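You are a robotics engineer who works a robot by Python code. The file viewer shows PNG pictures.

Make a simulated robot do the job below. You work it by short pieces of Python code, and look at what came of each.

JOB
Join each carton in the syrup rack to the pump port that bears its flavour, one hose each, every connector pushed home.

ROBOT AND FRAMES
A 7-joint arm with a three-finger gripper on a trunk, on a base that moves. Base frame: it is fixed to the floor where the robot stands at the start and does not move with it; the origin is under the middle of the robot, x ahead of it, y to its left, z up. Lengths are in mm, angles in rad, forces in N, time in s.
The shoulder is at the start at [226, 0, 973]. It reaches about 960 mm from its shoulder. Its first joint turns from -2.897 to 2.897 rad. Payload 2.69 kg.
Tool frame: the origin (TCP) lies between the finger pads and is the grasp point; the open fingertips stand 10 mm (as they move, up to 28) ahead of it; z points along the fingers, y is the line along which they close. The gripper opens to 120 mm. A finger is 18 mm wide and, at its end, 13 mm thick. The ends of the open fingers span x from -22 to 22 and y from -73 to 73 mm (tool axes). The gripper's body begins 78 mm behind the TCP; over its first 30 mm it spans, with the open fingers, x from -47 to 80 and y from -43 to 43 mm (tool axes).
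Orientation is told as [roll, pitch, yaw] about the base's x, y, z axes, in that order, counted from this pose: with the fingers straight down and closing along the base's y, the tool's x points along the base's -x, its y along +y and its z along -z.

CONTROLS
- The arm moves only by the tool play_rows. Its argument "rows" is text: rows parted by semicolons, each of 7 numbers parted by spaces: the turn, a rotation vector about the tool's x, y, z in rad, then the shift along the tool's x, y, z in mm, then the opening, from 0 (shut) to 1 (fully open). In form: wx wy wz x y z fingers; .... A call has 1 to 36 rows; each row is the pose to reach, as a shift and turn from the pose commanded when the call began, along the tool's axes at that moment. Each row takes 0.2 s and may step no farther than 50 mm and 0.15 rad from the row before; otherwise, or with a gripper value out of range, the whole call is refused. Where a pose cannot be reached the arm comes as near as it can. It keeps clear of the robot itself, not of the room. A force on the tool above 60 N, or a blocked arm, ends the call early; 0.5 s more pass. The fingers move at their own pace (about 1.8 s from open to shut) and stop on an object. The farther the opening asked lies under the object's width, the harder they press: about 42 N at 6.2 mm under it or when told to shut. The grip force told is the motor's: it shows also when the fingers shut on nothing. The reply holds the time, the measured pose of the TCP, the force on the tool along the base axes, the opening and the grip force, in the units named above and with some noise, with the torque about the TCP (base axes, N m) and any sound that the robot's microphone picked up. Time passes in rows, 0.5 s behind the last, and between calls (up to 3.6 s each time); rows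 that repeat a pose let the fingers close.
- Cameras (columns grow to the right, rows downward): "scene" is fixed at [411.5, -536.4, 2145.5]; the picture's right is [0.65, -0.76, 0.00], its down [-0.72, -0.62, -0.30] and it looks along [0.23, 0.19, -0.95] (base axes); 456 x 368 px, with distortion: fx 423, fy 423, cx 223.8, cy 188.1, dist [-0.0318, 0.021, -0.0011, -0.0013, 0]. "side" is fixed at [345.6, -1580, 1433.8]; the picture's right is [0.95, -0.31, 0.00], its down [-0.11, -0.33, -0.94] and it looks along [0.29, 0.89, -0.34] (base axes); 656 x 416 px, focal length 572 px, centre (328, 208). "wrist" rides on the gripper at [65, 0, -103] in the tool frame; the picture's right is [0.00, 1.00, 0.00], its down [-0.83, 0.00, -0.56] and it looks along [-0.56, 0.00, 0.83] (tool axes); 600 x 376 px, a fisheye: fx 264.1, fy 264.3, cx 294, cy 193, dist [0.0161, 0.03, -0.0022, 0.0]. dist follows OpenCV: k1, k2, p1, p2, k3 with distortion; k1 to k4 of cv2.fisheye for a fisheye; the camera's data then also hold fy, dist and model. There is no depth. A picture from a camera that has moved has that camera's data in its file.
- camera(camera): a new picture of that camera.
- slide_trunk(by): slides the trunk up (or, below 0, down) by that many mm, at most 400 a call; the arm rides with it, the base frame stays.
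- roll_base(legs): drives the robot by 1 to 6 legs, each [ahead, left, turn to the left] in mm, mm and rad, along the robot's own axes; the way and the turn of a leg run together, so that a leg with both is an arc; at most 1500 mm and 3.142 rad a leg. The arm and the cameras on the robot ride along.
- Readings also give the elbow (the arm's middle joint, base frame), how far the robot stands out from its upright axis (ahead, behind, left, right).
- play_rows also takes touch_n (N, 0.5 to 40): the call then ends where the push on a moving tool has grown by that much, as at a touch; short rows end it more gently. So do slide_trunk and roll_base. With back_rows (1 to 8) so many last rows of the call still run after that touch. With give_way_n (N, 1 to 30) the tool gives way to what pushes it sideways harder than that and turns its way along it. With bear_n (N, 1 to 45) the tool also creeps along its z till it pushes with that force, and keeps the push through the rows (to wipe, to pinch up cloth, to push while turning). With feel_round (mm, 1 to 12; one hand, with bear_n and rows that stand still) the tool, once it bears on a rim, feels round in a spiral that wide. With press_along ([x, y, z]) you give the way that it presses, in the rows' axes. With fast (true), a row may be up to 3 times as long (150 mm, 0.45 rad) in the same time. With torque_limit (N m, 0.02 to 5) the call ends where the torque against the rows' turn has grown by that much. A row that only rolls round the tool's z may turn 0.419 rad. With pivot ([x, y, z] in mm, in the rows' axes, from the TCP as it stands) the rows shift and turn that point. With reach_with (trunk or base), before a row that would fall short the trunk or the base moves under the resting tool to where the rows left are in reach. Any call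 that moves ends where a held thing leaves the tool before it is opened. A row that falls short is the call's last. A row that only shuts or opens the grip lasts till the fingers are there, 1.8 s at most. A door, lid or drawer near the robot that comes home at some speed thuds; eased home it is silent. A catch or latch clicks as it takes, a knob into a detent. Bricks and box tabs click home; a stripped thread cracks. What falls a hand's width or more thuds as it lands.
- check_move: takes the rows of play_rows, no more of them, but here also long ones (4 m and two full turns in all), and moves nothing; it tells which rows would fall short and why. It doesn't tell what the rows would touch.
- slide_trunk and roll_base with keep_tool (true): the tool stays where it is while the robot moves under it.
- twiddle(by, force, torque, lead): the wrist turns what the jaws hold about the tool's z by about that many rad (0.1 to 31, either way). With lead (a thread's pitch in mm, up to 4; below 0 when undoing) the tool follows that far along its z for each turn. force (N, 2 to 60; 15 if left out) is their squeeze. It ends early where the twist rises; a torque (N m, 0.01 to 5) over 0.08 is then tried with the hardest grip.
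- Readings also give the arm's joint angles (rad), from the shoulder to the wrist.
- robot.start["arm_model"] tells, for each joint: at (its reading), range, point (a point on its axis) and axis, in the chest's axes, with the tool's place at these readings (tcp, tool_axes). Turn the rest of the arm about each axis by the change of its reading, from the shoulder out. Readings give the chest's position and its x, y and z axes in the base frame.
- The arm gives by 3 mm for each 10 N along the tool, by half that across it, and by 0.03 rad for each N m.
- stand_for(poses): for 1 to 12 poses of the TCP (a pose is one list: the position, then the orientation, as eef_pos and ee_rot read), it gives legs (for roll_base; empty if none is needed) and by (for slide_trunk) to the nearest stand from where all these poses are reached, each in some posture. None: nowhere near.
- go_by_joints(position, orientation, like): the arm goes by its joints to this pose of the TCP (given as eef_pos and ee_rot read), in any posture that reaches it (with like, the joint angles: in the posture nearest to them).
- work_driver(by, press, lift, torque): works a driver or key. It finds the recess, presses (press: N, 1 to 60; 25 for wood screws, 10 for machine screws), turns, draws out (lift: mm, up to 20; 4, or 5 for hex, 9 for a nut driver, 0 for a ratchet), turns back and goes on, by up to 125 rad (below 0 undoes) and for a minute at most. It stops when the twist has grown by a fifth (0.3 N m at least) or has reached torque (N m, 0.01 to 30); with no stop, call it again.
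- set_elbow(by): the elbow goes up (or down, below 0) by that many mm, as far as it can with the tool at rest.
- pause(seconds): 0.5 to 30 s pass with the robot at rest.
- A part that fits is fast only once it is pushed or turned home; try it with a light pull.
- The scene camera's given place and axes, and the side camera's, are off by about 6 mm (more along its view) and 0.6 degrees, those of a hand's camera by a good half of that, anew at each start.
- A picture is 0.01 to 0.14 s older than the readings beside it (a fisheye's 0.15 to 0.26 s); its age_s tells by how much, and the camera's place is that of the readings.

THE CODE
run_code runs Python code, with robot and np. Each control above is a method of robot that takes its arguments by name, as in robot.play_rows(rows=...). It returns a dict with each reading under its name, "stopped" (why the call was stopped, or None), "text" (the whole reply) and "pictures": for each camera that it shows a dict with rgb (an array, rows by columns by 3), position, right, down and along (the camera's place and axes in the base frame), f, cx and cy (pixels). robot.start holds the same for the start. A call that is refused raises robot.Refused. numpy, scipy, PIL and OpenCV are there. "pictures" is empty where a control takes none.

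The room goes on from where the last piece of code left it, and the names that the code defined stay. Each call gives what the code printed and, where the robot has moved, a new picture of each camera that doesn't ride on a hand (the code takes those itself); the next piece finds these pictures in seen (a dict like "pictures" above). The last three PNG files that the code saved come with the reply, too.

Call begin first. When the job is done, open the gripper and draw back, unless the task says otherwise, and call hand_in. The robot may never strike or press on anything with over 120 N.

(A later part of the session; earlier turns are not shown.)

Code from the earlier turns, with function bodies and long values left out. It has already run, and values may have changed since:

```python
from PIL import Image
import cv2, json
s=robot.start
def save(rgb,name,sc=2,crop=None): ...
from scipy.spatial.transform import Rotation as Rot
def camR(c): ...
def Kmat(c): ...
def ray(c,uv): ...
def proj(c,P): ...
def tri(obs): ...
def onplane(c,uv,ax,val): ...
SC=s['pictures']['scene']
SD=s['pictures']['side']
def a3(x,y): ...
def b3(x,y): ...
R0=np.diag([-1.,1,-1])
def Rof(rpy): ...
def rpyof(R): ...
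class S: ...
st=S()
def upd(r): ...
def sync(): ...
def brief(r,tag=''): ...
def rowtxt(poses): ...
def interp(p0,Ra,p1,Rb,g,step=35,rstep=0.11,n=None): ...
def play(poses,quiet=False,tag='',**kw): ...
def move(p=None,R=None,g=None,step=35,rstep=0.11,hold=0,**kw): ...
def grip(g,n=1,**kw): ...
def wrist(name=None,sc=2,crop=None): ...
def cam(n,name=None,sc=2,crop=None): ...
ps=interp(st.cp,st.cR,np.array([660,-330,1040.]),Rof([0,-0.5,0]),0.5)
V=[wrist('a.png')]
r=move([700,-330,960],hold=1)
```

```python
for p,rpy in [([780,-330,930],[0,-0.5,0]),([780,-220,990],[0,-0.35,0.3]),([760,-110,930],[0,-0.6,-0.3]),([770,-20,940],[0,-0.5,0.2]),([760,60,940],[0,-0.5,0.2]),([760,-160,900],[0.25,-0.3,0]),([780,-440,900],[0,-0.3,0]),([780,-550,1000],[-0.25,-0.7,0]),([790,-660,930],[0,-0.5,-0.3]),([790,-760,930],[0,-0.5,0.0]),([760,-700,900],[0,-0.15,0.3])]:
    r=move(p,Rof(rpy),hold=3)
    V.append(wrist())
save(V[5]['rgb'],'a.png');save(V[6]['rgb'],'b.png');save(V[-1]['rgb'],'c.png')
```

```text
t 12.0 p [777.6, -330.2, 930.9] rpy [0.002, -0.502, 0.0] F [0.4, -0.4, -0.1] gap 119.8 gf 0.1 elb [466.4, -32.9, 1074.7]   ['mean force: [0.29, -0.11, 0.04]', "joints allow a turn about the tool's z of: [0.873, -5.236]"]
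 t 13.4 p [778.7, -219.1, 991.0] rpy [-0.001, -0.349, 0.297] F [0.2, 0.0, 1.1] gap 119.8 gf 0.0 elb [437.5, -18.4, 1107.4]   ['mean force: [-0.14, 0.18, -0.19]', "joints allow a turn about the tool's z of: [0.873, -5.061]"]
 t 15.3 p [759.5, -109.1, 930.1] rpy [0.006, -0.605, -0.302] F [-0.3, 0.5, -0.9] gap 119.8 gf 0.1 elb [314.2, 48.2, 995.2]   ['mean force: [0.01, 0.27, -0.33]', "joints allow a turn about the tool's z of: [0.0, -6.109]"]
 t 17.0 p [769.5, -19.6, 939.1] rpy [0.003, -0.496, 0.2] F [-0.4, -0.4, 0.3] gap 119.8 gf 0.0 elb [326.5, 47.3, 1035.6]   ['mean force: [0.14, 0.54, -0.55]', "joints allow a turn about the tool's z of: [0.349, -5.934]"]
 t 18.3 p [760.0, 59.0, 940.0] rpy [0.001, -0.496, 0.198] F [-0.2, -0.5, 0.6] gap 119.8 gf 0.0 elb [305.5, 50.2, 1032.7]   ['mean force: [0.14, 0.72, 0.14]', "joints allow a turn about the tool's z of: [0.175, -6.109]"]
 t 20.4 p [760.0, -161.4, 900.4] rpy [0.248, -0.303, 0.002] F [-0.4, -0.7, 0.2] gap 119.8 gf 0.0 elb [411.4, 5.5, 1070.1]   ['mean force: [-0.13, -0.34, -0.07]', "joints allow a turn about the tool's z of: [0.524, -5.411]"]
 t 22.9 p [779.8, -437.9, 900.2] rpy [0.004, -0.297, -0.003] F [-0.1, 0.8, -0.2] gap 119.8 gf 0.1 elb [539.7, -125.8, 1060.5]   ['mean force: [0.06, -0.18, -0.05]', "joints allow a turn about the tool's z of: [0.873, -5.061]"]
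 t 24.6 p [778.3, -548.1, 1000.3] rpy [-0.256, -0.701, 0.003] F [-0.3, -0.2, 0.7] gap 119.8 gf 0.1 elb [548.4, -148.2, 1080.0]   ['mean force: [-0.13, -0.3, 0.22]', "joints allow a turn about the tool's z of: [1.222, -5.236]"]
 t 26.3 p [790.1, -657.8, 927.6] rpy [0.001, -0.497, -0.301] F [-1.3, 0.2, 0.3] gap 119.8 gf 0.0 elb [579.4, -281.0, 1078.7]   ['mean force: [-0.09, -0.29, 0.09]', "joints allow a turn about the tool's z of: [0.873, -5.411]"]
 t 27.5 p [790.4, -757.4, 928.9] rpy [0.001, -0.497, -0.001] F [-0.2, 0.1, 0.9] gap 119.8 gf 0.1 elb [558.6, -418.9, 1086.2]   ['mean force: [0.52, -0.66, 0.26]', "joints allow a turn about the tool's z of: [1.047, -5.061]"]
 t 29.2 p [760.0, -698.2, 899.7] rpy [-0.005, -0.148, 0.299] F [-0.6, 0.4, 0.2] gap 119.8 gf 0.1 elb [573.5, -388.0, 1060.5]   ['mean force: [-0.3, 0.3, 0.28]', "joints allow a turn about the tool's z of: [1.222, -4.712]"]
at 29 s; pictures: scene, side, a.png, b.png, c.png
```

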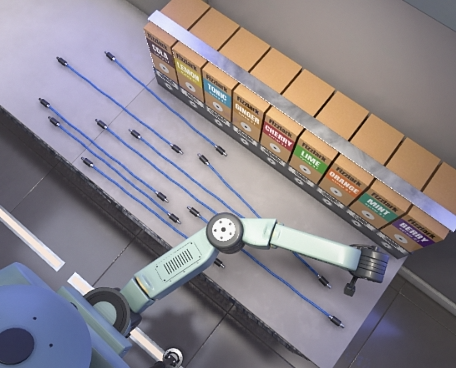

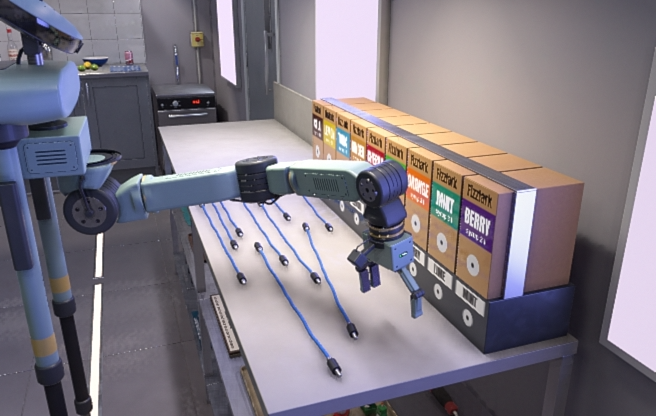

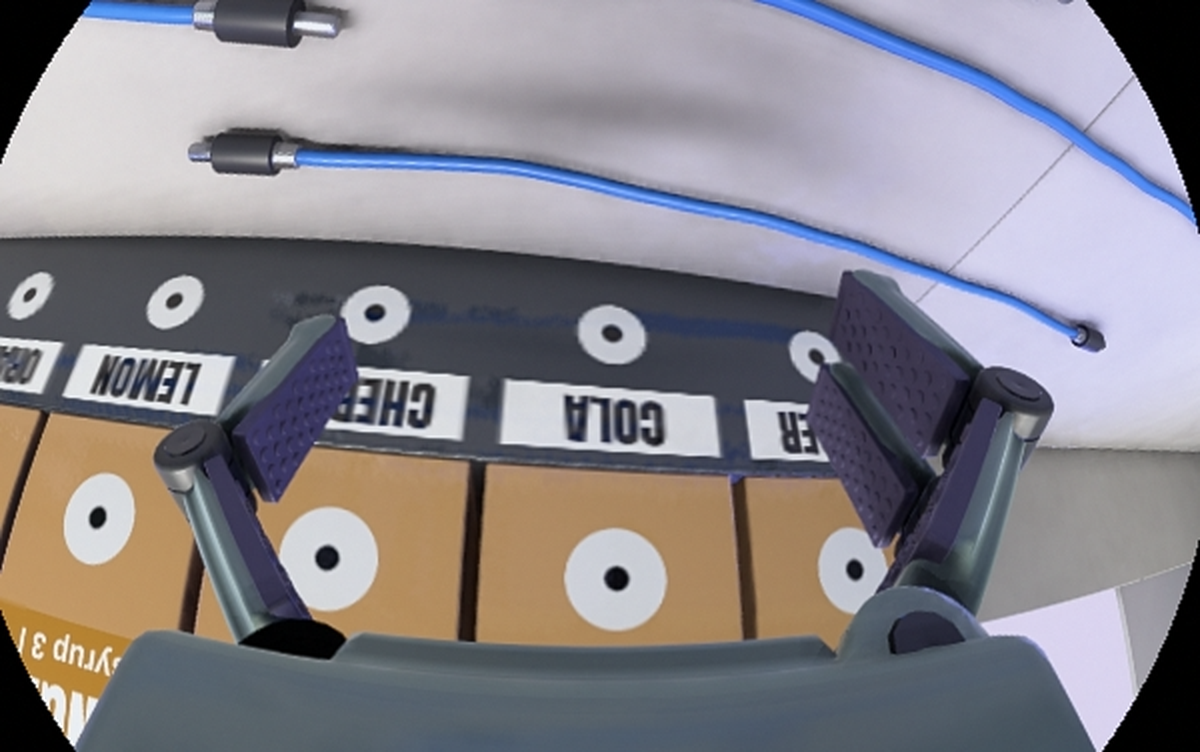

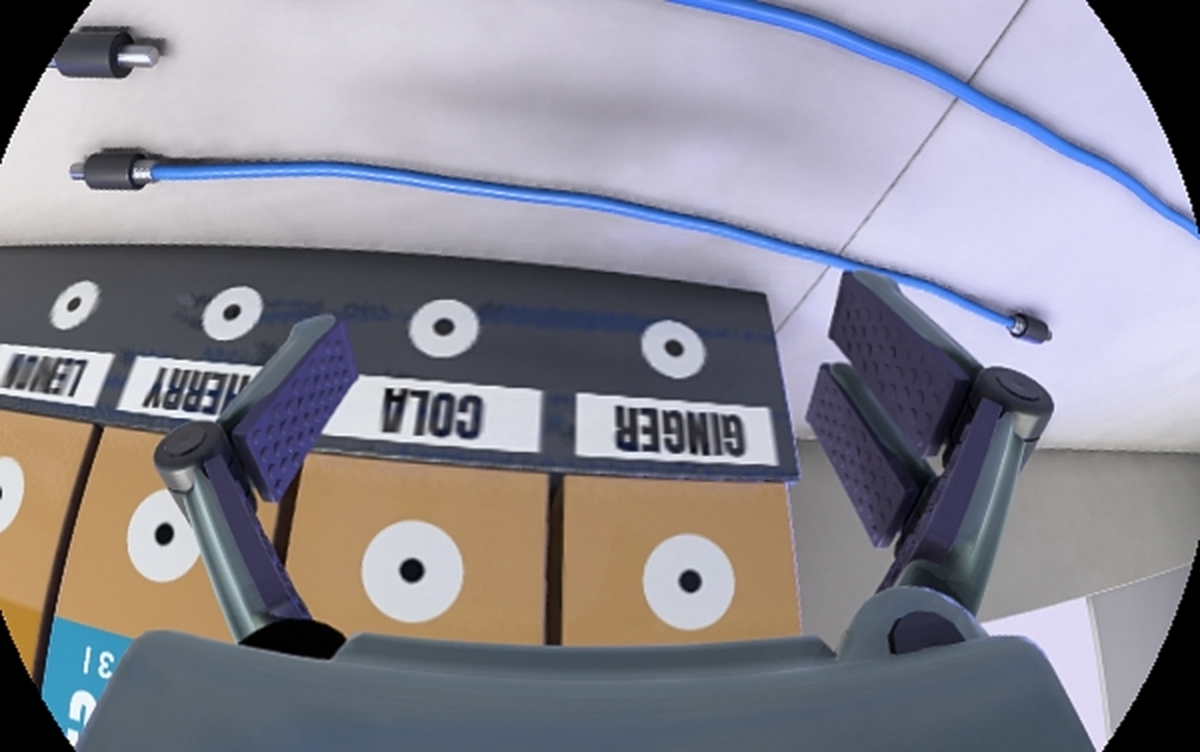

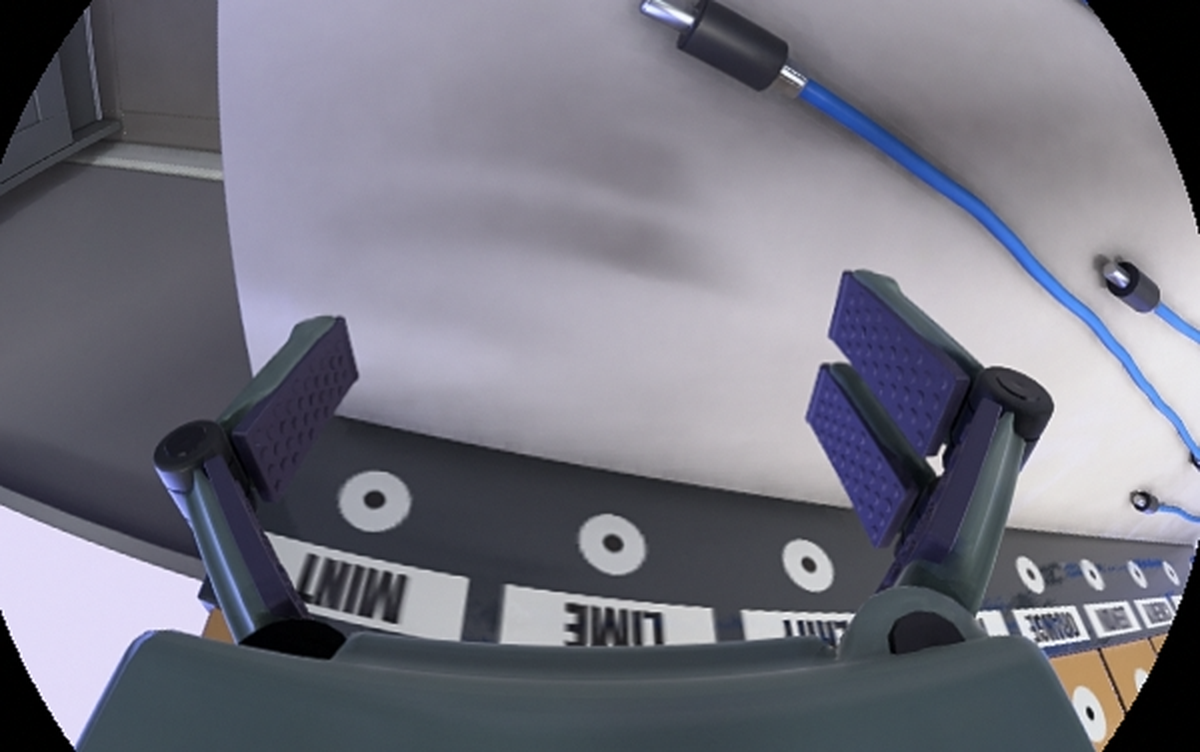

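```python
from scipy.optimize import least_squares
from scipy import ndimage as ndi
nrm=np.array([np.cos(0.034),np.sin(0.034),0]); tan=np.array([-nrm[1],nrm[0],0]); UP=np.array([0,0,1.])
SK={}
for i in range(9):
    b=np.array([863.5,104.3,0])-tan*109*i
    SK['c%d'%(i+1)]=b+[0,0,981]; SK['p%d'%(i+1)]=b+[0,0,873]
def patch(c,P,u,v,half,res=0.5):
    g=np.arange(-half,half+1e-6,res); A,B=np.meshgrid(g,g)
    uv=proj(c,(P+A[...,None]*u+B[...,None]*v).reshape(-1,3)).reshape(len(g),len(g),2).astype(np.float32)
    return cv2.remap(np.ascontiguousarray(c['rgb']),uv[...,0],uv[...,1],cv2.INTER_CUBIC),g
def find_disc(c,P,dbg=False):
    q=proj(c,P)
    if not(15<q[0]<585 and 15<q[1]<310): return None
    if abs(ray(c,q)@nrm)<0.5: return None
    im,g=patch(c,P,tan,UP,40,0.4)
    m=im.min(2).astype(float)
    hi=np.percentile(m[60:140,60:140],90)
    lab,n=ndi.label(m>hi*0.72)
    best=None
    for k in range(1,n+1):
        mk=lab==k
        if mk.sum()<1500: continue
        f=ndi.binary_fill_holes(mk); hole=f&~mk
        if hole.sum()<150: continue
        cs=max(cv2.findContours(f.astype(np.uint8),cv2.RETR_EXTERNAL,cv2.CHAIN_APPROX_NONE)[0],key=len)[:,0].astype(float)
        cen=np.array(ndi.center_of_mass(f))[::-1]; rr=np.linalg.norm(cs-cen,axis=1)
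        if rr.std()*0.4>0.55: continue
        hc=np.array(ndi.center_of_mass(hole))[::-1]
        ab=cen*0.4-40
        best=dict(uv=proj(c,P+ab[0]*tan+ab[1]*UP),R=np.sqrt(f.sum()/np.pi)*.4,r=np.sqrt(hole.sum()/np.pi)*.4,off=(hc-cen)*.4,ab=ab)
    return best
obs=[]
for j,c in enumerate(V):
    for k,P in SK.items():
        d=find_disc(c,P)
        if d: obs.append((j,k,d['uv'])); print(j,k,d['ab'],round(d['R'],1),round(d['r'],1),d['off'])
```

```text
0 c4 [21.  -5.9] 20.3 5.3 [ 0.7 -0. ]
0 p4 [20.8 -9.8] 16.3 5.2 [ 0.5 -0.3]
0 c7 [12.1 -6.3] 20.3 5.2 [-0. -0.]
0 p7 [ 12.1 -10.2] 16.3 5.1 [ 0.  -0.2]
0 c8 [ 9.1 -6.3] 20.3 5.2 [-0.1 -0.1]
0 p8 [  9.1 -10.2] 16.2 5.2 [-0.  -0.3]
0 c9 [ 6.2 -6.5] 20.3 5.3 [-0.3 -0.1]
1 c4 [18.  -6.1] 20.4 5.2 [ 0.1 -0. ]
1 p4 [ 18.4 -10.2] 16.4 5.2 [ 0.1 -0.2]
1 c5 [15.  -6.4] 20.3 5.2 [ 0.  -0.1]
1 p5 [ 15.3 -10.3] 16.2 5.2 [-0.  -0.3]
1 c6 [12.3 -6.7] 20.2 5.2 [-0.2 -0.1]
1 p6 [ 12.5 -10.5] 16.3 5.1 [-0.1 -0.3]
1 p8 [  7.8 -11. ] 15.9 5.2 [-0.4 -0.3]
1 c9 [ 5.6 -7.7] 20.5 5.3 [-0.7 -0.1]
1 p9 [  5.9 -11.2] 15.8 5.3 [-0.6 -0.3]
2 p2 [ 23.6 -10. ] 16.7 4.9 [ 0.6 -0.4]
2 c3 [19.9 -6.1] 20.5 5.2 [ 0.4 -0. ]
2 p3 [ 20.  -10.9] 16.2 5.2 [ 0.4 -0.1]
2 c5 [12.8 -7.6] 20.2 5.1 [-0.   0.4]
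2 p5 [ 13.2 -11.6] 16.2 5.2 [ 0.  -0.3]
2 p6 [ 10.1 -12.1] 16.2 5.2 [-0.4 -0.1]
2 c7 [ 6.1 -8.1] 20.3 5.3 [-0.4 -0.1]
2 p7 [  6.9 -12.4] 16.3 5.2 [-0.5 -0.3]
2 p8 [  3.4 -12.9] 16.1 5.3 [-0.6 -0.4]
3 c3 [17.1 -7.3] 20.5 5.2 [ 0.3 -0. ]
3 p3 [ 17.3 -11.6] 16.3 5.2 [ 0.4 -0.4]
3 c4 [13.8 -7.7] 20.4 5.1 [ 0.1 -0.1]
3 p4 [ 14.3 -12. ] 16.4 5.2 [-0.1 -0.4]
3 p5 [ 11.  -12.3] 16.2 5.2 [-0.2 -0.5]
3 c6 [ 7.5 -8.6] 20.4 5.2 [-0.4 -0.1]
3 p6 [  7.9 -12.7] 16.3 5.2 [-0.3 -0.4]
4 p1 [23.5 -9.9] 16.4 5.2 [ 0.4 -0.3]
4 c3 [16.1 -5.9] 20.3 5.1 [0. 0.]
4 p3 [ 16.3 -10.2] 16.4 5.2 [-0.1 -0.3]
4 c4 [13.  -6.2] 20.3 5.2 [-0.2 -0.1]
4 p4 [ 13.3 -10.3] 16.4 5.2 [-0.3 -0.3]
5 c2 [15.6 -6.4] 20.4 5.2 [ 0.1 -0. ]
5 p2 [ 15.7 -11. ] 16.2 5.3 [ 0.  -0.3]
5 p3 [ 12.4 -11.3] 16.3 5.3 [-0.4 -0.2]
5 c4 [ 8.4 -6.7] 20.4 5.2 [-0.3 -0.1]
5 p4 [  8.7 -11.3] 16.5 5.2 [-0.4 -0.3]
6 c1 [18.2 -6.2] 20.4 5.2 [ 0.1 -0. ]
6 p1 [ 18.4 -10.3] 16.2 5.2 [ 0.2 -0.3]
6 c2 [15.2 -6.5] 20.3 5.2 [-0. -0.]
6 p2 [ 15.5 -10.6] 16.2 5.3 [-0.1 -0.3]
6 p3 [ 12.6 -11. ] 16.3 5.2 [-0.1 -0.2]
6 p4 [  9.9 -11.2] 16.3 5.1 [-0.3 -0.2]
7 c1 [20.5 -4.4] 20.3 5.2 [0.5 0. ]
7 p3 [15.6 -9. ] 16.4 5.2 [ 0.1 -0.3]
7 p4 [13.  -9.5] 16.4 5.1 [-0.1 -0.2]
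7 p6 [  7.5 -10.3] 16.2 5.2 [-0.5 -0.2]
8 p3 [22.  -9.9] 16.5 5.2 [ 0.7 -0.3]
8 p6 [ 11.  -10.9] 16.5 5.2 [ 0.1 -0.2]
8 p7 [  7.3 -11.2] 16.5 5.2 [-0.3 -0.2]
9 c5 [17.6 -7.2] 20.5 5.2 [ 0.4 -0.1]
9 p5 [ 18.  -11.5] 16.3 5.2 [ 0.4 -0.3]
9 p6 [ 14.4 -11.9] 16.5 5.2 [ 0.2 -0.4]
9 c7 [10.9 -8. ] 20.3 5.2 [-0.1 -0.1]
9 p7 [ 11.2 -12.2] 16.4 5.2 [-0.1 -0.3]
9 c8 [ 7.6 -8.4] 20.3 5.3 [-0.3 -0.1]
9 p8 [  7.8 -12.7] 16.2 5.3 [-0.1 -0.3]
9 p9 [  4.7 -13.1] 16.0 5.3 [-0.5 -0.3]
10 p6 [17.5 -8. ] 16.5 5.2 [ 0.5 -0.2]
10 p8 [11.  -8.6] 16.2 5.2 [ 0.  -0.4]
10 p9 [ 8.  -8.9] 16.2 5.2 [-0.4 -0.3]
11 p6 [21.5 -9.3] 16.7 5.2 [ 0.5 -0.2]
11 c7 [16.  -4.7] 20.5 5.3 [ 0.3 -0. ]
11 p9 [  8.8 -11. ] 16.3 5.3 [-0.1 -0.2]
12 p7 [13.3 -8.6] 16.4 5.2 [ 0.2 -0.3]
12 p8 [10.3 -9. ] 16.2 5.2 [ 0.2 -0.3]
12 p9 [ 7.5 -9.3] 16.2 5.2 [-0.2 -0.2]
at 29 s; pictures: none, as the robot has not moved
```

```python
CP0=np.array([65,0,-103.]); CR0=np.array([[0,1,0],[-0.83,0,-0.56],[-0.56,0,0.83]]); 
for c in V[:4]:
    print(c['tR'].T@(c['position']-c['tp']), np.round(camR(c)@c['tR'],4).tolist())
ang=np.arctan2(0.5555,0.8315); CR0=np.array([[0,1,0],[-np.cos(ang),0,-np.sin(ang)],[-np.sin(ang),0,np.cos(ang)]])
def toolof(c):
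    R=camR(c).T@CR0; U,_,Wt=np.linalg.svd(R); R=U@Wt
    return c['position']-R@CP0,R
def corr(c,m,e=None):
    d=dict(c); p,R=toolof(c)
    if e is not None: p=p+e[:3]; R=Rot.from_rotvec(e[3:]).as_matrix()@R
    Rc=(R@(Rot.from_rotvec(m[3:6]).as_matrix()@CR0.T)).T
    d['position']=p+R@(CP0+m[:3]); d['right'],d['down'],d['along']=Rc; d['tp2']=p; d['tR2']=R
    return d
keys=list(SK)
def res(x,V=V,obs=obs):
    m=x[:6]; P=x[6:60].reshape(18,3); E=x[60:].reshape(-1,6)
    cs=[corr(c,m,E[j]) for j,c in enumerate(V)]
    out=[(proj(cs[j],P[keys.index(k)])-uv)/0.15 for j,k,uv in obs]
    return np.concatenate(out+[m[:3]/4,m[3:]/0.007,(E[:,:3]/0.4).ravel(),(E[:,3:]/0.0015).ravel()])
x0=np.r_[np.zeros(6),np.array([SK[k] for k in keys]).ravel(),np.zeros(6*len(V))]
sol=least_squares(res,x0,x_scale='jac'); x=sol.x
cov=np.linalg.inv(sol.jac.T@sol.jac)
with np.printoptions(precision=4): print(x[:6],np.sqrt(np.diag(cov))[:6],np.std(sol.fun[:2*len(obs)])*0.15)
for i,k in enumerate(keys): print(k,x[6+3*i:9+3*i],np.sqrt(np.diag(cov))[6+3*i:9+3*i])
E=x[60:].reshape(-1,6); print(np.c_[E[:,:3],E[:,3:]*1000])
```

```text
[  65.5   -0.6 -102. ] [[0.006, 1.0, -0.0023], [-0.8292, 0.0036, -0.5587], [-0.5587, 0.0052, 0.8292]]
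[  65.    -0.2 -103.9] [[0.0064, 1.0, -0.0003], [-0.8302, 0.0052, -0.5574], [-0.5574, 0.0038, 0.8302]]
[  64.6   -0.5 -102.8] [[0.0036, 1.0, -0.0022], [-0.8306, 0.0018, -0.557], [-0.557, 0.0037, 0.8306]]
[  65.1   -1.2 -103.1] [[0.006, 0.9999, 0.0013], [-0.8302, 0.0058, -0.5574], [-0.5574, 0.0022, 0.8303]]
[-2.1624  0.0981  3.26    0.0049 -0.0001  0.    ] [0.7526 0.7313 0.8077 0.0007 0.0019 0.0007] 0.05343780497242668
c1 [863.5 121.3 972.9] [1. 1. 1.]
p1 [861.7 120.2 863.5] [1.2 1.1 1.1]
c2 [866.8  10.9 973. ] [1.  0.8 1. ]
p2 [866.4  10.7 862.9] [0.8 0.8 1. ]
c3 [869.6 -99.1 973.2] [0.7 0.8 1. ]
p3 [870.  -99.3 862.9] [0.7 0.8 1. ]
c4 [ 873.2 -209.1  973.3] [0.6 0.8 1. ]
p4 [ 873.4 -209.2  863.1] [0.6 0.8 1. ]
c5 [ 877.4 -319.   973.1] [0.7 0.8 1. ]
p5 [ 877.2 -319.2  863.1] [0.7 0.8 1. ]
c6 [ 880.4 -428.8  973.4] [0.8 0.9 1. ]
p6 [ 880.9 -429.3  863.2] [0.6 0.8 1. ]
c7 [ 884.3 -539.2  973.5] [0.6 0.8 1. ]
p7 [ 884.6 -539.4  863.3] [0.7 0.8 1. ]
c8 [ 888.1 -649.2  973.6] [1.  0.8 1. ]
p8 [ 888.  -649.5  863.5] [0.6 0.8 1. ]
c9 [ 891.8 -759.6  973.8] [1.  1.  1.1]
p9 [ 891.4 -759.2  863.7] [0.7 0.8 1.1]
[[-0.1 -0.2 -0.1  1.9  0.5  0.9]
 [ 0.4 -1.1 -0.3 -0.6  0.4 -2.2]
 [-0.1  0.2  1.  -1.1 -0.5  0.3]
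 [-0.3  0.1  0.4 -0.4  0.1  0.2]
 [ 0.1 -0.3 -0.3  1.   0.  -0.9]
 [ 0.4  0.6 -0.2  2.2  0.2  1.6]
 [-0.1 -0.2 -0.3 -0.2  0.5 -0.4]
 [-0.4 -0.1 -0.   0.1  0.3 -0. ]
 [ 0.6  0.9  0.7  0.9 -1.3  0.5]
 [-0.2  0.5  0.2 -1.   0.2  1.4]
 [-0.4 -0.5 -1.  -0.7  1.8 -0.3]
 [ 0.3  0.3  0.  -2.4 -1.3 -0.8]
 [-0.2 -0.2  0.1  0.4  0.  -0.6]]
at 29 s; pictures: none, as the robot has not moved
```

```python
MNT=x[:6].copy()
Pfit={k:x[6+3*i:9+3*i].copy() for i,k in enumerate(keys)}
# regular grid fit
def grid(v): 
    t=np.array([-np.sin(v[3]),np.cos(v[3]),0]); return {k:v[:3]-t*110*(int(k[1])-5)+np.array([0,0,v[4]*(k[0]=='c')]) for k in keys}
g=least_squares(lambda v:np.concatenate([grid(v)[k]-Pfit[k] for k in keys if k not in('p1',)]),[877,-319,863,0.034,110]).x
print(g.tolist()); SK=grid(g); YAW=g[3]; nrm=np.array([np.cos(YAW),np.sin(YAW),0]); tan=np.array([-nrm[1],nrm[0],0])
AM=s['arm_model']; QR=np.array(AM['range'])
def fk(q,chest=None,all=False):
    if chest is None: chest=(np.array(st.r['chest position']),np.array(st.r['chest axes']).T)
    R=np.eye(3);t=np.zeros(3);pts=[]
    for i in range(7):
        a=np.array(AM['axis'][i]);a=a/np.linalg.norm(a);p=np.array(AM['point'][i])
        pts.append(R@p+t)
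        Ri=Rot.from_rotvec(a*(q[i]-AM['at'][i])).as_matrix()
        t=R@(p-Ri@p)+t; R=R@Ri
    P=chest[0]+chest[1]@(R@np.array(AM['tcp'])+t); RR=chest[1]@R@np.array(AM['tool_axes']).T
    U,_,Wt=np.linalg.svd(RR); RR=U@Wt
    if all: return P,RR,[chest[0]+chest[1]@p for p in pts]
    return P,RR
q=np.array(st.r['joint angles']); P,RR=fk(q); print(q.tolist(),P,rpyof(RR).tolist(),st.p)
def ik(p,R,q0,chest=None,w=0.02):
    def f(q):
        P,RR=fk(q,chest); return np.r_[(P-p)/100,Rot.from_matrix(RR@R.T).as_rotvec(),w*(q-q0)]
    so=least_squares(f,np.clip(q0,QR[:,0]+1e-3,QR[:,1]-1e-3),bounds=(QR[:,0],QR[:,1])); return so.x,np.linalg.norm(so.fun[:6])
# connector from wrist views
def w2(x,y): return np.array(((x+.5)/2-.5,(y+.5)/2-.5))
c5=corr(V[5],MNT);c6=corr(V[6],MNT)
print(tri([(c5,w2(296,155)),(c6,w2(152,173)),(corr(V[1],MNT),w2(921,248))]))
print(tri([(c5,w2(190,152)),(c6,w2(71,171)),(corr(V[1],MNT),w2(845,237))]))
print(onplane(c6,w2(560,265),0,SK['p1'][0]+2),onplane(corr(V[1],MNT),w2(600,285),0,SK['p5'][0]))
save(seen['scene']['rgb'],'a.png',3)
```

```text
[877.2169804767183, -319.195604772659, 863.2075421143717, 0.03244885843456991, 110.09257224199561]
[0.148, 1.696, 1.415, 1.058, 1.686, 1.752, 1.648] [ 759.2 -699.7  900.9] [-0.006252916034018813, -0.14704034433675228, 0.2995770400122729] [ 760.  -698.2  899.7]
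(array([ 807.8, -134.9,  829.9]), [1.2, 1.6, 1.0])
(array([ 807.1, -187.6,  828.8]), [1.2, 1.0, 1.0])
[864.9  64.2 819. ] [ 877.2 -323.8  821.2]
at 29 s; pictures: a.png
```

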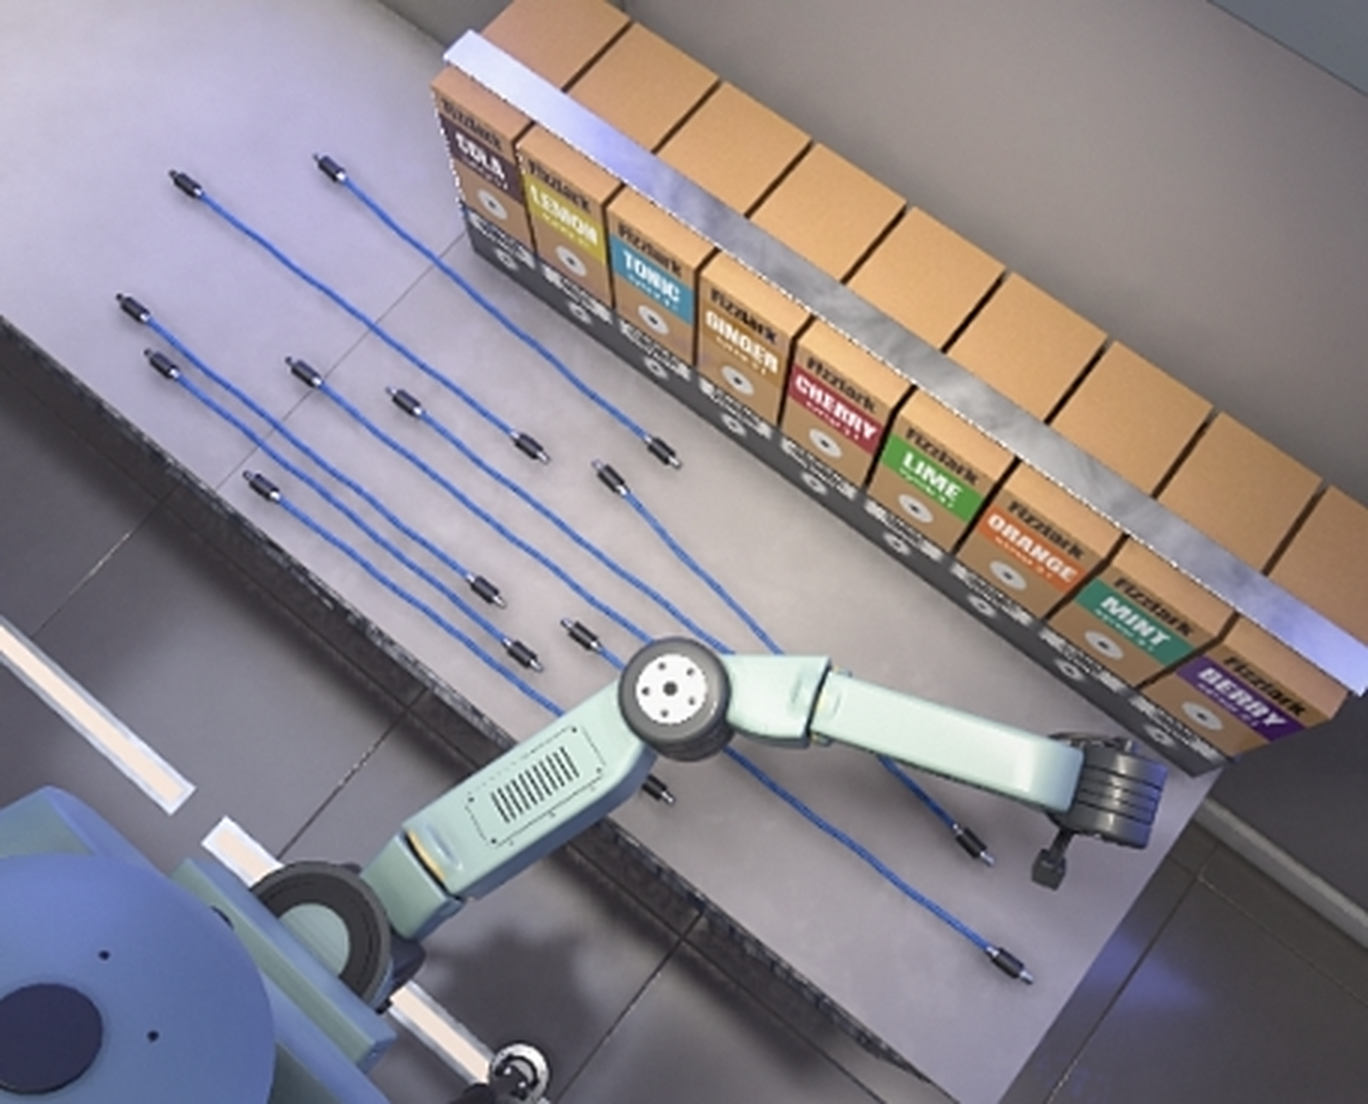

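```python
def fixc(c,m):
    d=dict(c); d['position']=c['position']+m[:3]; Rc=camR(c)@Rot.from_rotvec(m[3:]).as_matrix().T
    d['right'],d['down'],d['along']=Rc; return d
so=[('c9',(1202,716),(1134,636)),('c8',(1103,645),(1059,581)),('c7',(1007,575),(996,536)),('c6',(915,508),(943,495)),('c5',(825,442),(897,463)),('c4',(738,380),(857,433)),('c3',(653,320),(821,407)),('c2',(571,261),(790,383)),('c1',(492,205),(762,362)),('p9',(1158,738),(1121,761)),('p8',(1069,670),(1051,698)),('p1',(506,259),(762,441))]
co=[((1008,963),(802,878)),((970,841),(846,792)),((790,698),(758,666)),((678,662),(681,625)),((653,786),(580,667)),((184,183),(594,403)),((328,167),(691,416))]
def f(v):
    A=fixc(SC,v[:6]);B=fixc(SD,v[6:12]);o=[]
    for k,a,b in so: o+=[(proj(A,SK[k])-a3(*a))/.4,(proj(B,SK[k])-b3(*b))/.4]
    for a,b in co:
        P=onplane(A,np.array(a3(*a)),2,830); o.append((proj(B,P)-b3(*b))/.6)
    return np.concatenate(o+[v[:3]/8,v[3:6]/.01,v[6:9]/8,v[9:12]/.01])
so_=least_squares(f,np.zeros(12),x_scale='jac'); FC=so_.x; print(FC.round(4).tolist(),so_.fun.std())
def scene():
    return fixc(cam('scene'),FC[:6])
def side():
    return fixc(cam('side'),FC[6:])
def topview(c,name,z=828,xr=(420,940),yr=(-920,620),res=1.0,marks=[]):
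    xs=np.arange(xr[1],xr[0],-res); ys=np.arange(yr[1],yr[0],-res)
    Y,X=np.meshgrid(ys,xs); P=np.stack([X,Y,np.full_like(X,z,dtype=float)],-1).reshape(-1,3)
    uv=proj(c,P).reshape(*X.shape,2).astype(np.float32)
    im=cv2.remap(np.ascontiguousarray(c['rgb']),uv[...,0],uv[...,1],cv2.INTER_CUBIC)
    gs=100 if res>=0.6 else 20
    for y in range(int(np.ceil(yr[0]/gs)*gs),int(yr[1]),gs):
        u=int((yr[1]-y)/res); cv2.line(im,(u,0),(u,8),(255,255,0),1); cv2.putText(im,str(y),(u-15,22),0,0.4,(255,255,0),1)
        for xx in range(int(np.ceil(xr[0]/gs)*gs),int(xr[1]),gs): cv2.circle(im,(u,int((xr[1]-xx)/res)),1,(255,0,0),-1)
    for xx in range(int(np.ceil(xr[0]/gs)*gs),int(xr[1]),gs):
        v=int((xr[1]-xx)/res); cv2.putText(im,str(xx),(2,v+4),0,0.4,(255,255,0),1)
    for m in marks: cv2.circle(im,(int((yr[1]-m[1])/res),int((xr[1]-m[0])/res)),3,(0,255,0),-1)
    if name: Image.fromarray(im).save(name)
    return im
A=fixc(seen['scene'],FC[:6]); topview(A,'a.png',marks=[SK['p%d'%i] for i in range(1,10)])
H0={'A':((328,167),(661,451)),'B':((184,183),(529,446)),'C':((609,476),(970,841)),'D':((404,402),(790,698)),'E':((303,372),(678,662)),'F':((580,634),(1008,963)),'G':((132,307),(485,589)),'H':((161,364),(522,653)),'I':((261,486),(653,786))}
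for k,(a,b) in H0.items():
    Pa=onplane(A,np.array(a3(*a)),2,830);Pb=onplane(A,np.array(a3(*b)),2,830); print(k,Pa,Pb,np.linalg.norm(Pa-Pb).round())
```

```text
[-4.6022, 6.1067, -3.8296, 0.0047, 0.0016, -0.0013, 8.7931, 2.9979, 0.469, -0.0012, 0.0079, 0.0047] 0.5914796194774743
A [827.9 387.3 830. ] [ 808.9 -160.4  830. ] 548.0
B [699.4 504.3 830. ] [717.6 -44.4 830. ] 549.0
C [ 748.8 -136.2  830. ] [ 689.6 -678.8  830. ] 546.0
D [665.2  99.7 830. ] [ 685.3 -446.   830. ] 546.0
E [617.  213.9 830. ] [ 638.2 -331.5  830. ] 546.0
F [ 593.5 -232.3  830. ] [ 618.6 -779.1  830. ] 547.0
G [545.6 426.5 830. ] [ 564.  -121.1  830. ] 548.0
H [517.9 345.9 830. ] [ 537.9 -199.4  830. ] 546.0
I [488.9 149.5 830. ] [ 522.2 -397.   830. ] 548.0
at 29 s; pictures: a.png
```

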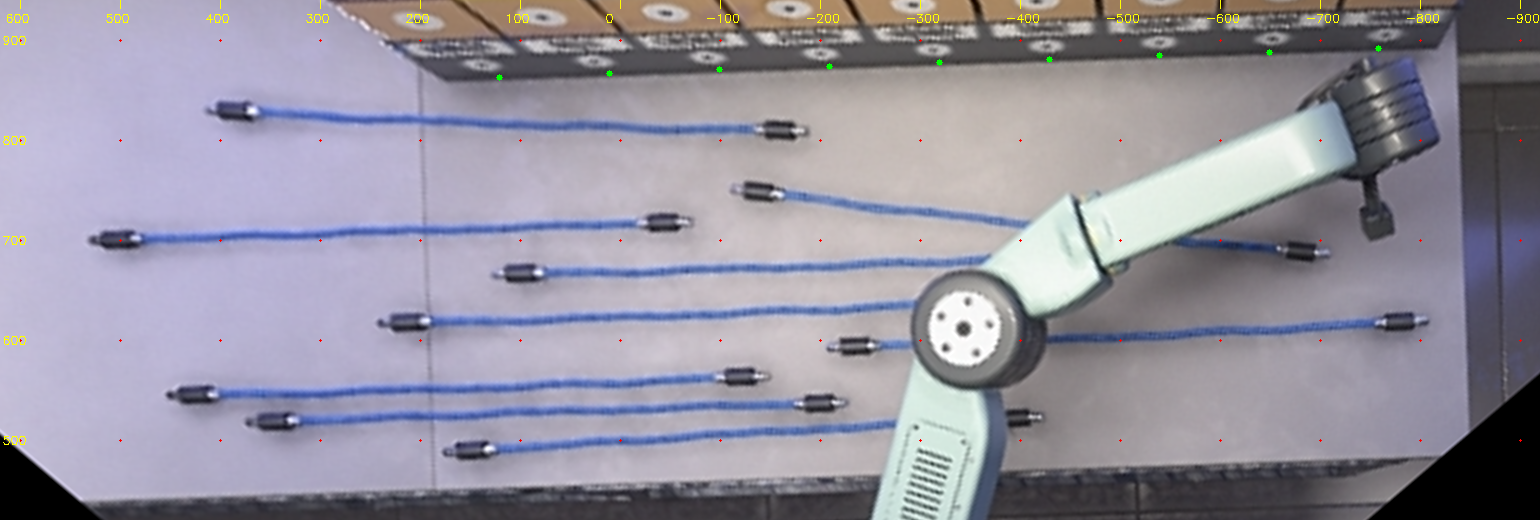

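```python
for q in ([0.2,1.9,1.3,1.75,1.6,1.75,1.5],[0.2,1.9,1.3,1.75,1.6,1.0,1.5],[0.2,1.9,1.3,1.75,1.6,0.3,1.5],[0.2,1.9,1.3,1.75,1.6-np.pi,-0.3,1.5-np.pi]):
    P,RR,pts=fk(q,all=True); print(P,rpyof(RR).round(2).tolist(),RR[:,2].round(2).tolist(),pts[3],pts[5])
# what postures do the work poses need in the flipped family?
ch=(np.array([124.,-300,1030]),np.eye(3))
for p,yaw in [([850,-320,890],0),([850,-600,890],0),([850,-100,890],0),([810,-320,855],-1.57),([810,-320,855],1.57),([520,-320,855],-1.57),([520,-320,855],1.57),([520,-620,855],-1.57),([520,-620,855],1.57),([650,-520,855],-1.57),([650,-520,855],1.57),([650,-120,855],-1.57),([650,-120,855],1.57)]:
    q,e=ik(np.array(p,float),Rof([0,-0.28,yaw]),np.array([-0.5,1.8,1.3,1.8,-1.4,-1.6,-1.2-yaw]),ch,w=0.005)
    print(p,yaw,q.round(2).tolist(),round(e,3),fk(q,ch,True)[2][3])
```

```text
[ 503.2 -771.2 1002.2] [-0.06, -0.4, -0.31] [0.35, -0.17, -0.92] [ 548.8 -402.1 1137.1] [ 420.8 -730.5 1218.9]
[ 419.6 -908.4 1064.8] [-0.8, -0.35, -0.33] [-0.01, -0.76, -0.65] [ 548.8 -402.1 1137.1] [ 420.8 -730.5 1218.9]
[ 341.1 -951.1 1199.2] [-1.48, -0.33, -0.38] [-0.34, -0.94, -0.08] [ 548.8 -402.1 1137.1] [ 420.8 -730.5 1218.9]
[ 341.1 -951.1 1199.3] [-1.48, -0.33, -0.38] [-0.34, -0.94, -0.08] [ 548.8 -402.1 1137.1] [ 420.8 -730.5 1218.9]
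[850, -320, 890] 0 [-0.73, 1.63, 1.41, 1.53, -1.42, -1.54, -0.8] 0.0 [ 515.   -86.7 1056. ]
[850, -600, 890] 0 [-0.09, 1.66, 1.46, 1.15, -1.36, -1.57, -1.06] 0.0 [ 584.  -303.4 1065.8]
[850, -100, 890] 0 [-1.02, 1.58, 1.36, 1.37, -1.45, -1.52, -0.34] 0.0 [ 442.   -11.6 1042.1]
[810, -320, 855] -1.57 [-0.76, 1.45, 1.3, 1.43, -1.64, -1.65, 0.9] 0.0 [506.5 -76.3 997.7]
[810, -320, 855] 1.57 [-0.56, 1.67, 1.55, 1.41, -1.47, -1.81, -2.39] 0.0 [ 545.7 -138.4 1065.4]
[520, -320, 855] -1.57 [-1.35, 1.42, 1.33, 2.47, -1.78, -1.59, 0.44] 0.0 [336.1  40.7 982.5]
[520, -320, 855] 1.57 [-0.98, 1.98, 1.54, 2.44, -1.83, -1.55, -3.0] 0.0 [ 436.4  -45.9 1175.6]
[520, -620, 855] -1.57 [-0.37, 1.53, 1.4, 2.19, -1.57, -1.46, -0.24] 0.0 [ 572.1 -201.8 1022.1]
[520, -620, 855] 1.57 [0.07, 2.16, 1.98, 1.78, -2.25, -1.41, -3.0] 0.182 [ 527.1 -355.2 1219.7]
[650, -520, 855] -1.57 [-0.62, 1.48, 1.38, 1.97, -1.63, -1.51, 0.22] 0.0 [ 536.7 -119.7 1005.8]
[650, -520, 855] 1.57 [-0.29, 1.85, 1.68, 1.75, -1.79, -1.7, -3.0] 0.0 [ 566.6 -235.9 1126.8]
[650, -120, 855] -1.57 [-1.39, 1.38, 1.28, 1.83, -1.71, -1.78, 1.11] 0.0 [320.   43.7 970.3]
[650, -120, 855] 1.57 [-1.28, 1.72, 1.53, 2.02, -1.51, -1.74, -2.29] 0.0 [ 359.8   31.  1083.7]
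at 29 s; pictures: none, as the robot has not moved
```

```python
r=move([700,-720,1000],g=0.3)
qa=np.array([0.2,1.9,1.3,1.75,1.6,1.75,1.5]); P,RR=fk(qa); r=move(P,RR); print(r['joint angles'])
qb=np.array([0.2,1.9,1.3,1.75,1.6,0.35,1.5]); ps=[(*fk(qa+(qb-qa)*t),0.3) for t in np.linspace(0,1,15)[1:]]
r=play(ps); print(r['joint angles'])
qn=np.array(r['joint angles']); qf=qn.copy(); qf[4]-=np.pi; qf[5]*=-1; qf[6]-=np.pi
try:
    r=upd(robot.go_by_joints(position=st.p.tolist(),orientation=r['ee_rot'],like=qf.tolist())); sync(); print(r['text'])
except robot.Refused as e: print('refused',e)
```

```text
t 30.5 p [699.2, -719.1, 1000.3] rpy [0.003, -0.153, 0.302] F [0.0, -0.4, -0.1] gap 36.6 gf 1.5 elb [554.6, -404.5, 1123.3]   ["joints allow a turn about the tool's z of: [1.396, -4.538]"]
 t 32.3 p [499.4, -770.2, 1005.1] rpy [-0.055, -0.4, -0.308] F [-0.6, 0.3, 0.2] gap 35.9 gf 0.1 elb [549.3, -402.7, 1143.4]   ["joints allow a turn about the tool's z of: [1.396, -4.538]"]
[0.204, 1.904, 1.302, 1.759, 1.599, 1.752, 1.491]
 t 35.6 p [346.9, -950.2, 1193.5] rpy [-1.431, -0.332, -0.367] F [-0.2, 0.4, 0.3] gap 35.9 gf 0.0 elb [552.8, -460.4, 1017.5]   ["joints allow a turn about the tool's z of: [1.396, -5.411]"]
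[0.379, 1.525, 0.96, 1.749, 1.852, 0.775, 1.618]
t: 40.9
eef_pos: [347.0, -949.3, 1192.9]
ee_rot: [-1.427, -0.33, -0.369]
force: [0.2, 0.1, -0.7]
torque: [0.0, 0.03, 0.02]
finger_gap: 35.9
grasp_force: 0.0
joint angles: [0.15, 2.115, 1.454, 1.751, -1.817, -0.148, -1.55]
elbow: [523.3, -380.4, 1203.1]
trunk travel left (down, up): [-591.0, 22.0]
robot x, y, heading: [1.9, -301.3, -0.008]
stands out: [599.0, 306.0, 306.0, 683.0]
chest position: [125.4, -300.1, 1013.9]
chest axes: [[1.0, -0.0033, -0.0001], [0.0033, 1.0, 0.0], [0.0001, 0.0, 1.0]]
at 41 s; pictures: scene, side
```

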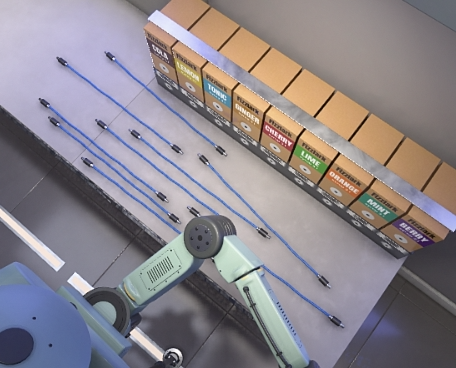

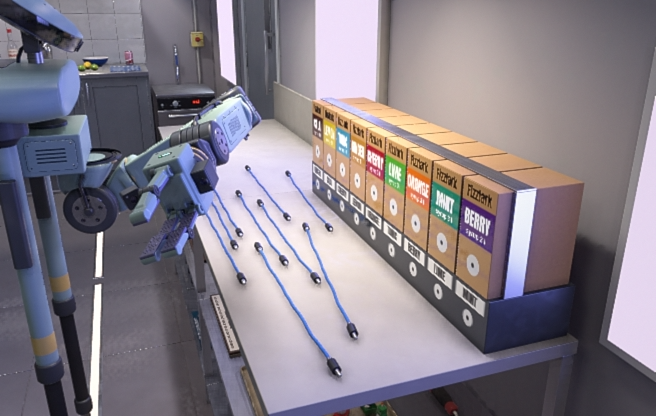

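```python
qn=np.array(st.r['joint angles']); qb=np.array([0.1,1.95,1.4,1.75,-1.6,-1.6,-1.55])
ps=[(*fk(qn+(qb-qn)*t),0.3) for t in np.linspace(0,1,16)[1:]]
r=play(ps); print(r['joint angles'])
r=move([780,-560,900],Rof([0,0,0]),0.17,hold=2); print(r['joint angles'])
r=move([780,-560,862],hold=1)
r=move([780,-560,830],step=1.5,touch_n=3); 
r=upd(robot.pause(seconds=0.6)); brief(r)
r=move(st.cp+[0,0,30])
```

```text
t 44.4 p [544.5, -760.4, 979.5] rpy [-0.067, -0.38, -0.317] F [0.2, -0.6, -0.5] gap 35.9 gf 0.1 elb [557.2, -373.0, 1137.6]   ["joints allow a turn about the tool's z of: [4.538, -1.396]"]
[0.106, 1.904, 1.367, 1.751, -1.559, -1.635, -1.552]
 t 46.8 p [780.0, -561.0, 898.5] rpy [-0.007, 0.005, 0.002] F [0.4, -0.6, -0.5] gap 19.7 gf 0.1 elb [580.7, -262.0, 1067.2]   ['mean force: [0.93, 1.15, -0.18]', "joints allow a turn about the tool's z of: [4.014, -1.92]"]
[-0.199, 1.696, 1.422, 1.255, -1.653, -1.747, -1.077]
 t 48.0 p [779.5, -562.1, 862.7] rpy [-0.006, 0.003, 0.001] F [-0.3, -0.6, -0.2] gap 19.7 gf 0.1 elb [584.6, -263.9, 1050.7]   ["joints allow a turn about the tool's z of: [4.014, -1.92]"]
 t 50.9 p [779.8, -562.9, 848.0] rpy [-0.006, 0.003, 0.001] F [-0.6, 0.3, 0.6] gap 19.7 gf 0.2 elb [585.6, -259.7, 1042.7] STOP stopped in row 12: the force on the tool changed by as much as was asked; the commanded pose now lies on the row's line, as far along as the tool got ["joints allow a turn about the tool's z of: [4.014, -1.92]", "stopped in row 12: the force on the tool changed by as much as was asked; the commanded pose now lies on the row's line, as far along as the tool got"]
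 t 51.5 p [781.6, -561.8, 847.9] rpy [-0.006, 0.003, 0.001] F [0.0, -0.2, -0.1] gap 19.7 gf 0.1 elb [583.1, -260.2, 1045.4]   ['mean force: [-0.06, -0.07, -0.01]']
 t 52.1 p [780.9, -563.4, 877.0] rpy [-0.006, 0.003, 0.001] F [0.3, 0.3, 0.8] gap 19.7 gf 0.0 elb [583.9, -260.7, 1053.2]   ["joints allow a turn about the tool's z of: [4.014, -1.92]"]
at 52 s; pictures: scene, side
```

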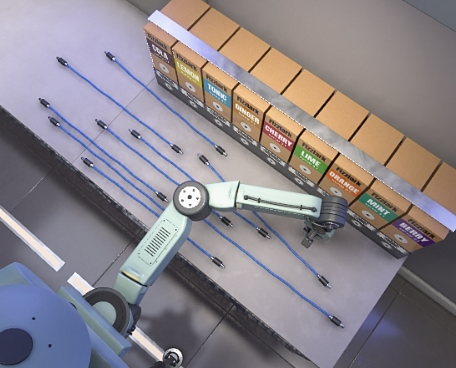

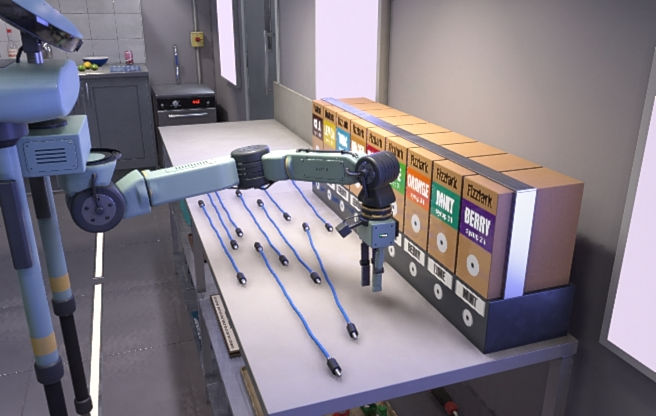

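```python
TH=0.28
def Rg(yaw,th=None,roll=0):
    th=TH if th is None else th
    return Rot.from_euler('z',yaw).as_matrix()@Rot.from_euler('x',roll).as_matrix()@Rot.from_euler('y',-th).as_matrix()@R0
def brief(r,tag=''):
    snd=[l for l in r['text'].split('\n') if not any(l.startswith(k) for k in ('t:','eef_pos','ee_rot','force:','torque','finger_gap','grasp_force','joint angles','elbow','trunk travel','robot x','stands out','chest','joints allow'))]
    print(tag,'p',r['eef_pos'],'rpy',r['ee_rot'],'F',r['force'],'gap',r['finger_gap'],'gf',r['grasp_force'],'elbz',round(r['elbow'][2]),'q7',r['joint angles'][6],snd or '')
def wc(name=None,sc=2,crop=None): return corr(wrist(name,sc,crop),MNT)
r=move([700,-679,900],Rg(0,0.0),0.6,hold=2)
r=move([700,-679,860],Rg(0,0.0),0.7,hold=3)
C1=wc('a.png',5,(200,80,400,220))
r=move([690,-679,900],Rg(-1.66),0.6,hold=3)
C2=wc('b.png')
topview(C1,'c.png',z=830,xr=(660,720),yr=(-730,-630),res=0.1);
```

```text
p [700.4, -677.7, 898.8] rpy [0.0, -0.005, 0.004] F [0.0, 0.7, -1.0] gap 71.9 gf 0.2 elbz 1071 q7 -1.332 ['mean force: [-0.48, -0.32, 0.55]']
 p [698.6, -678.4, 858.4] rpy [0.0, -0.005, 0.004] F [-0.2, 0.2, -0.9] gap 83.8 gf 0.0 elbz 1046 q7 -1.346 ['mean force: [0.04, 0.13, -0.43]']
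 p [690.2, -678.7, 899.2] rpy [0.004, -0.281, -1.662] F [-0.8, 0.5, 0.6] gap 71.9 gf 0.0 elbz 1031 q7 0.297 ['mean force: [0.41, -0.08, 0.2]']
at 59 s; pictures: scene, side, a.png, b.png, c.png
```

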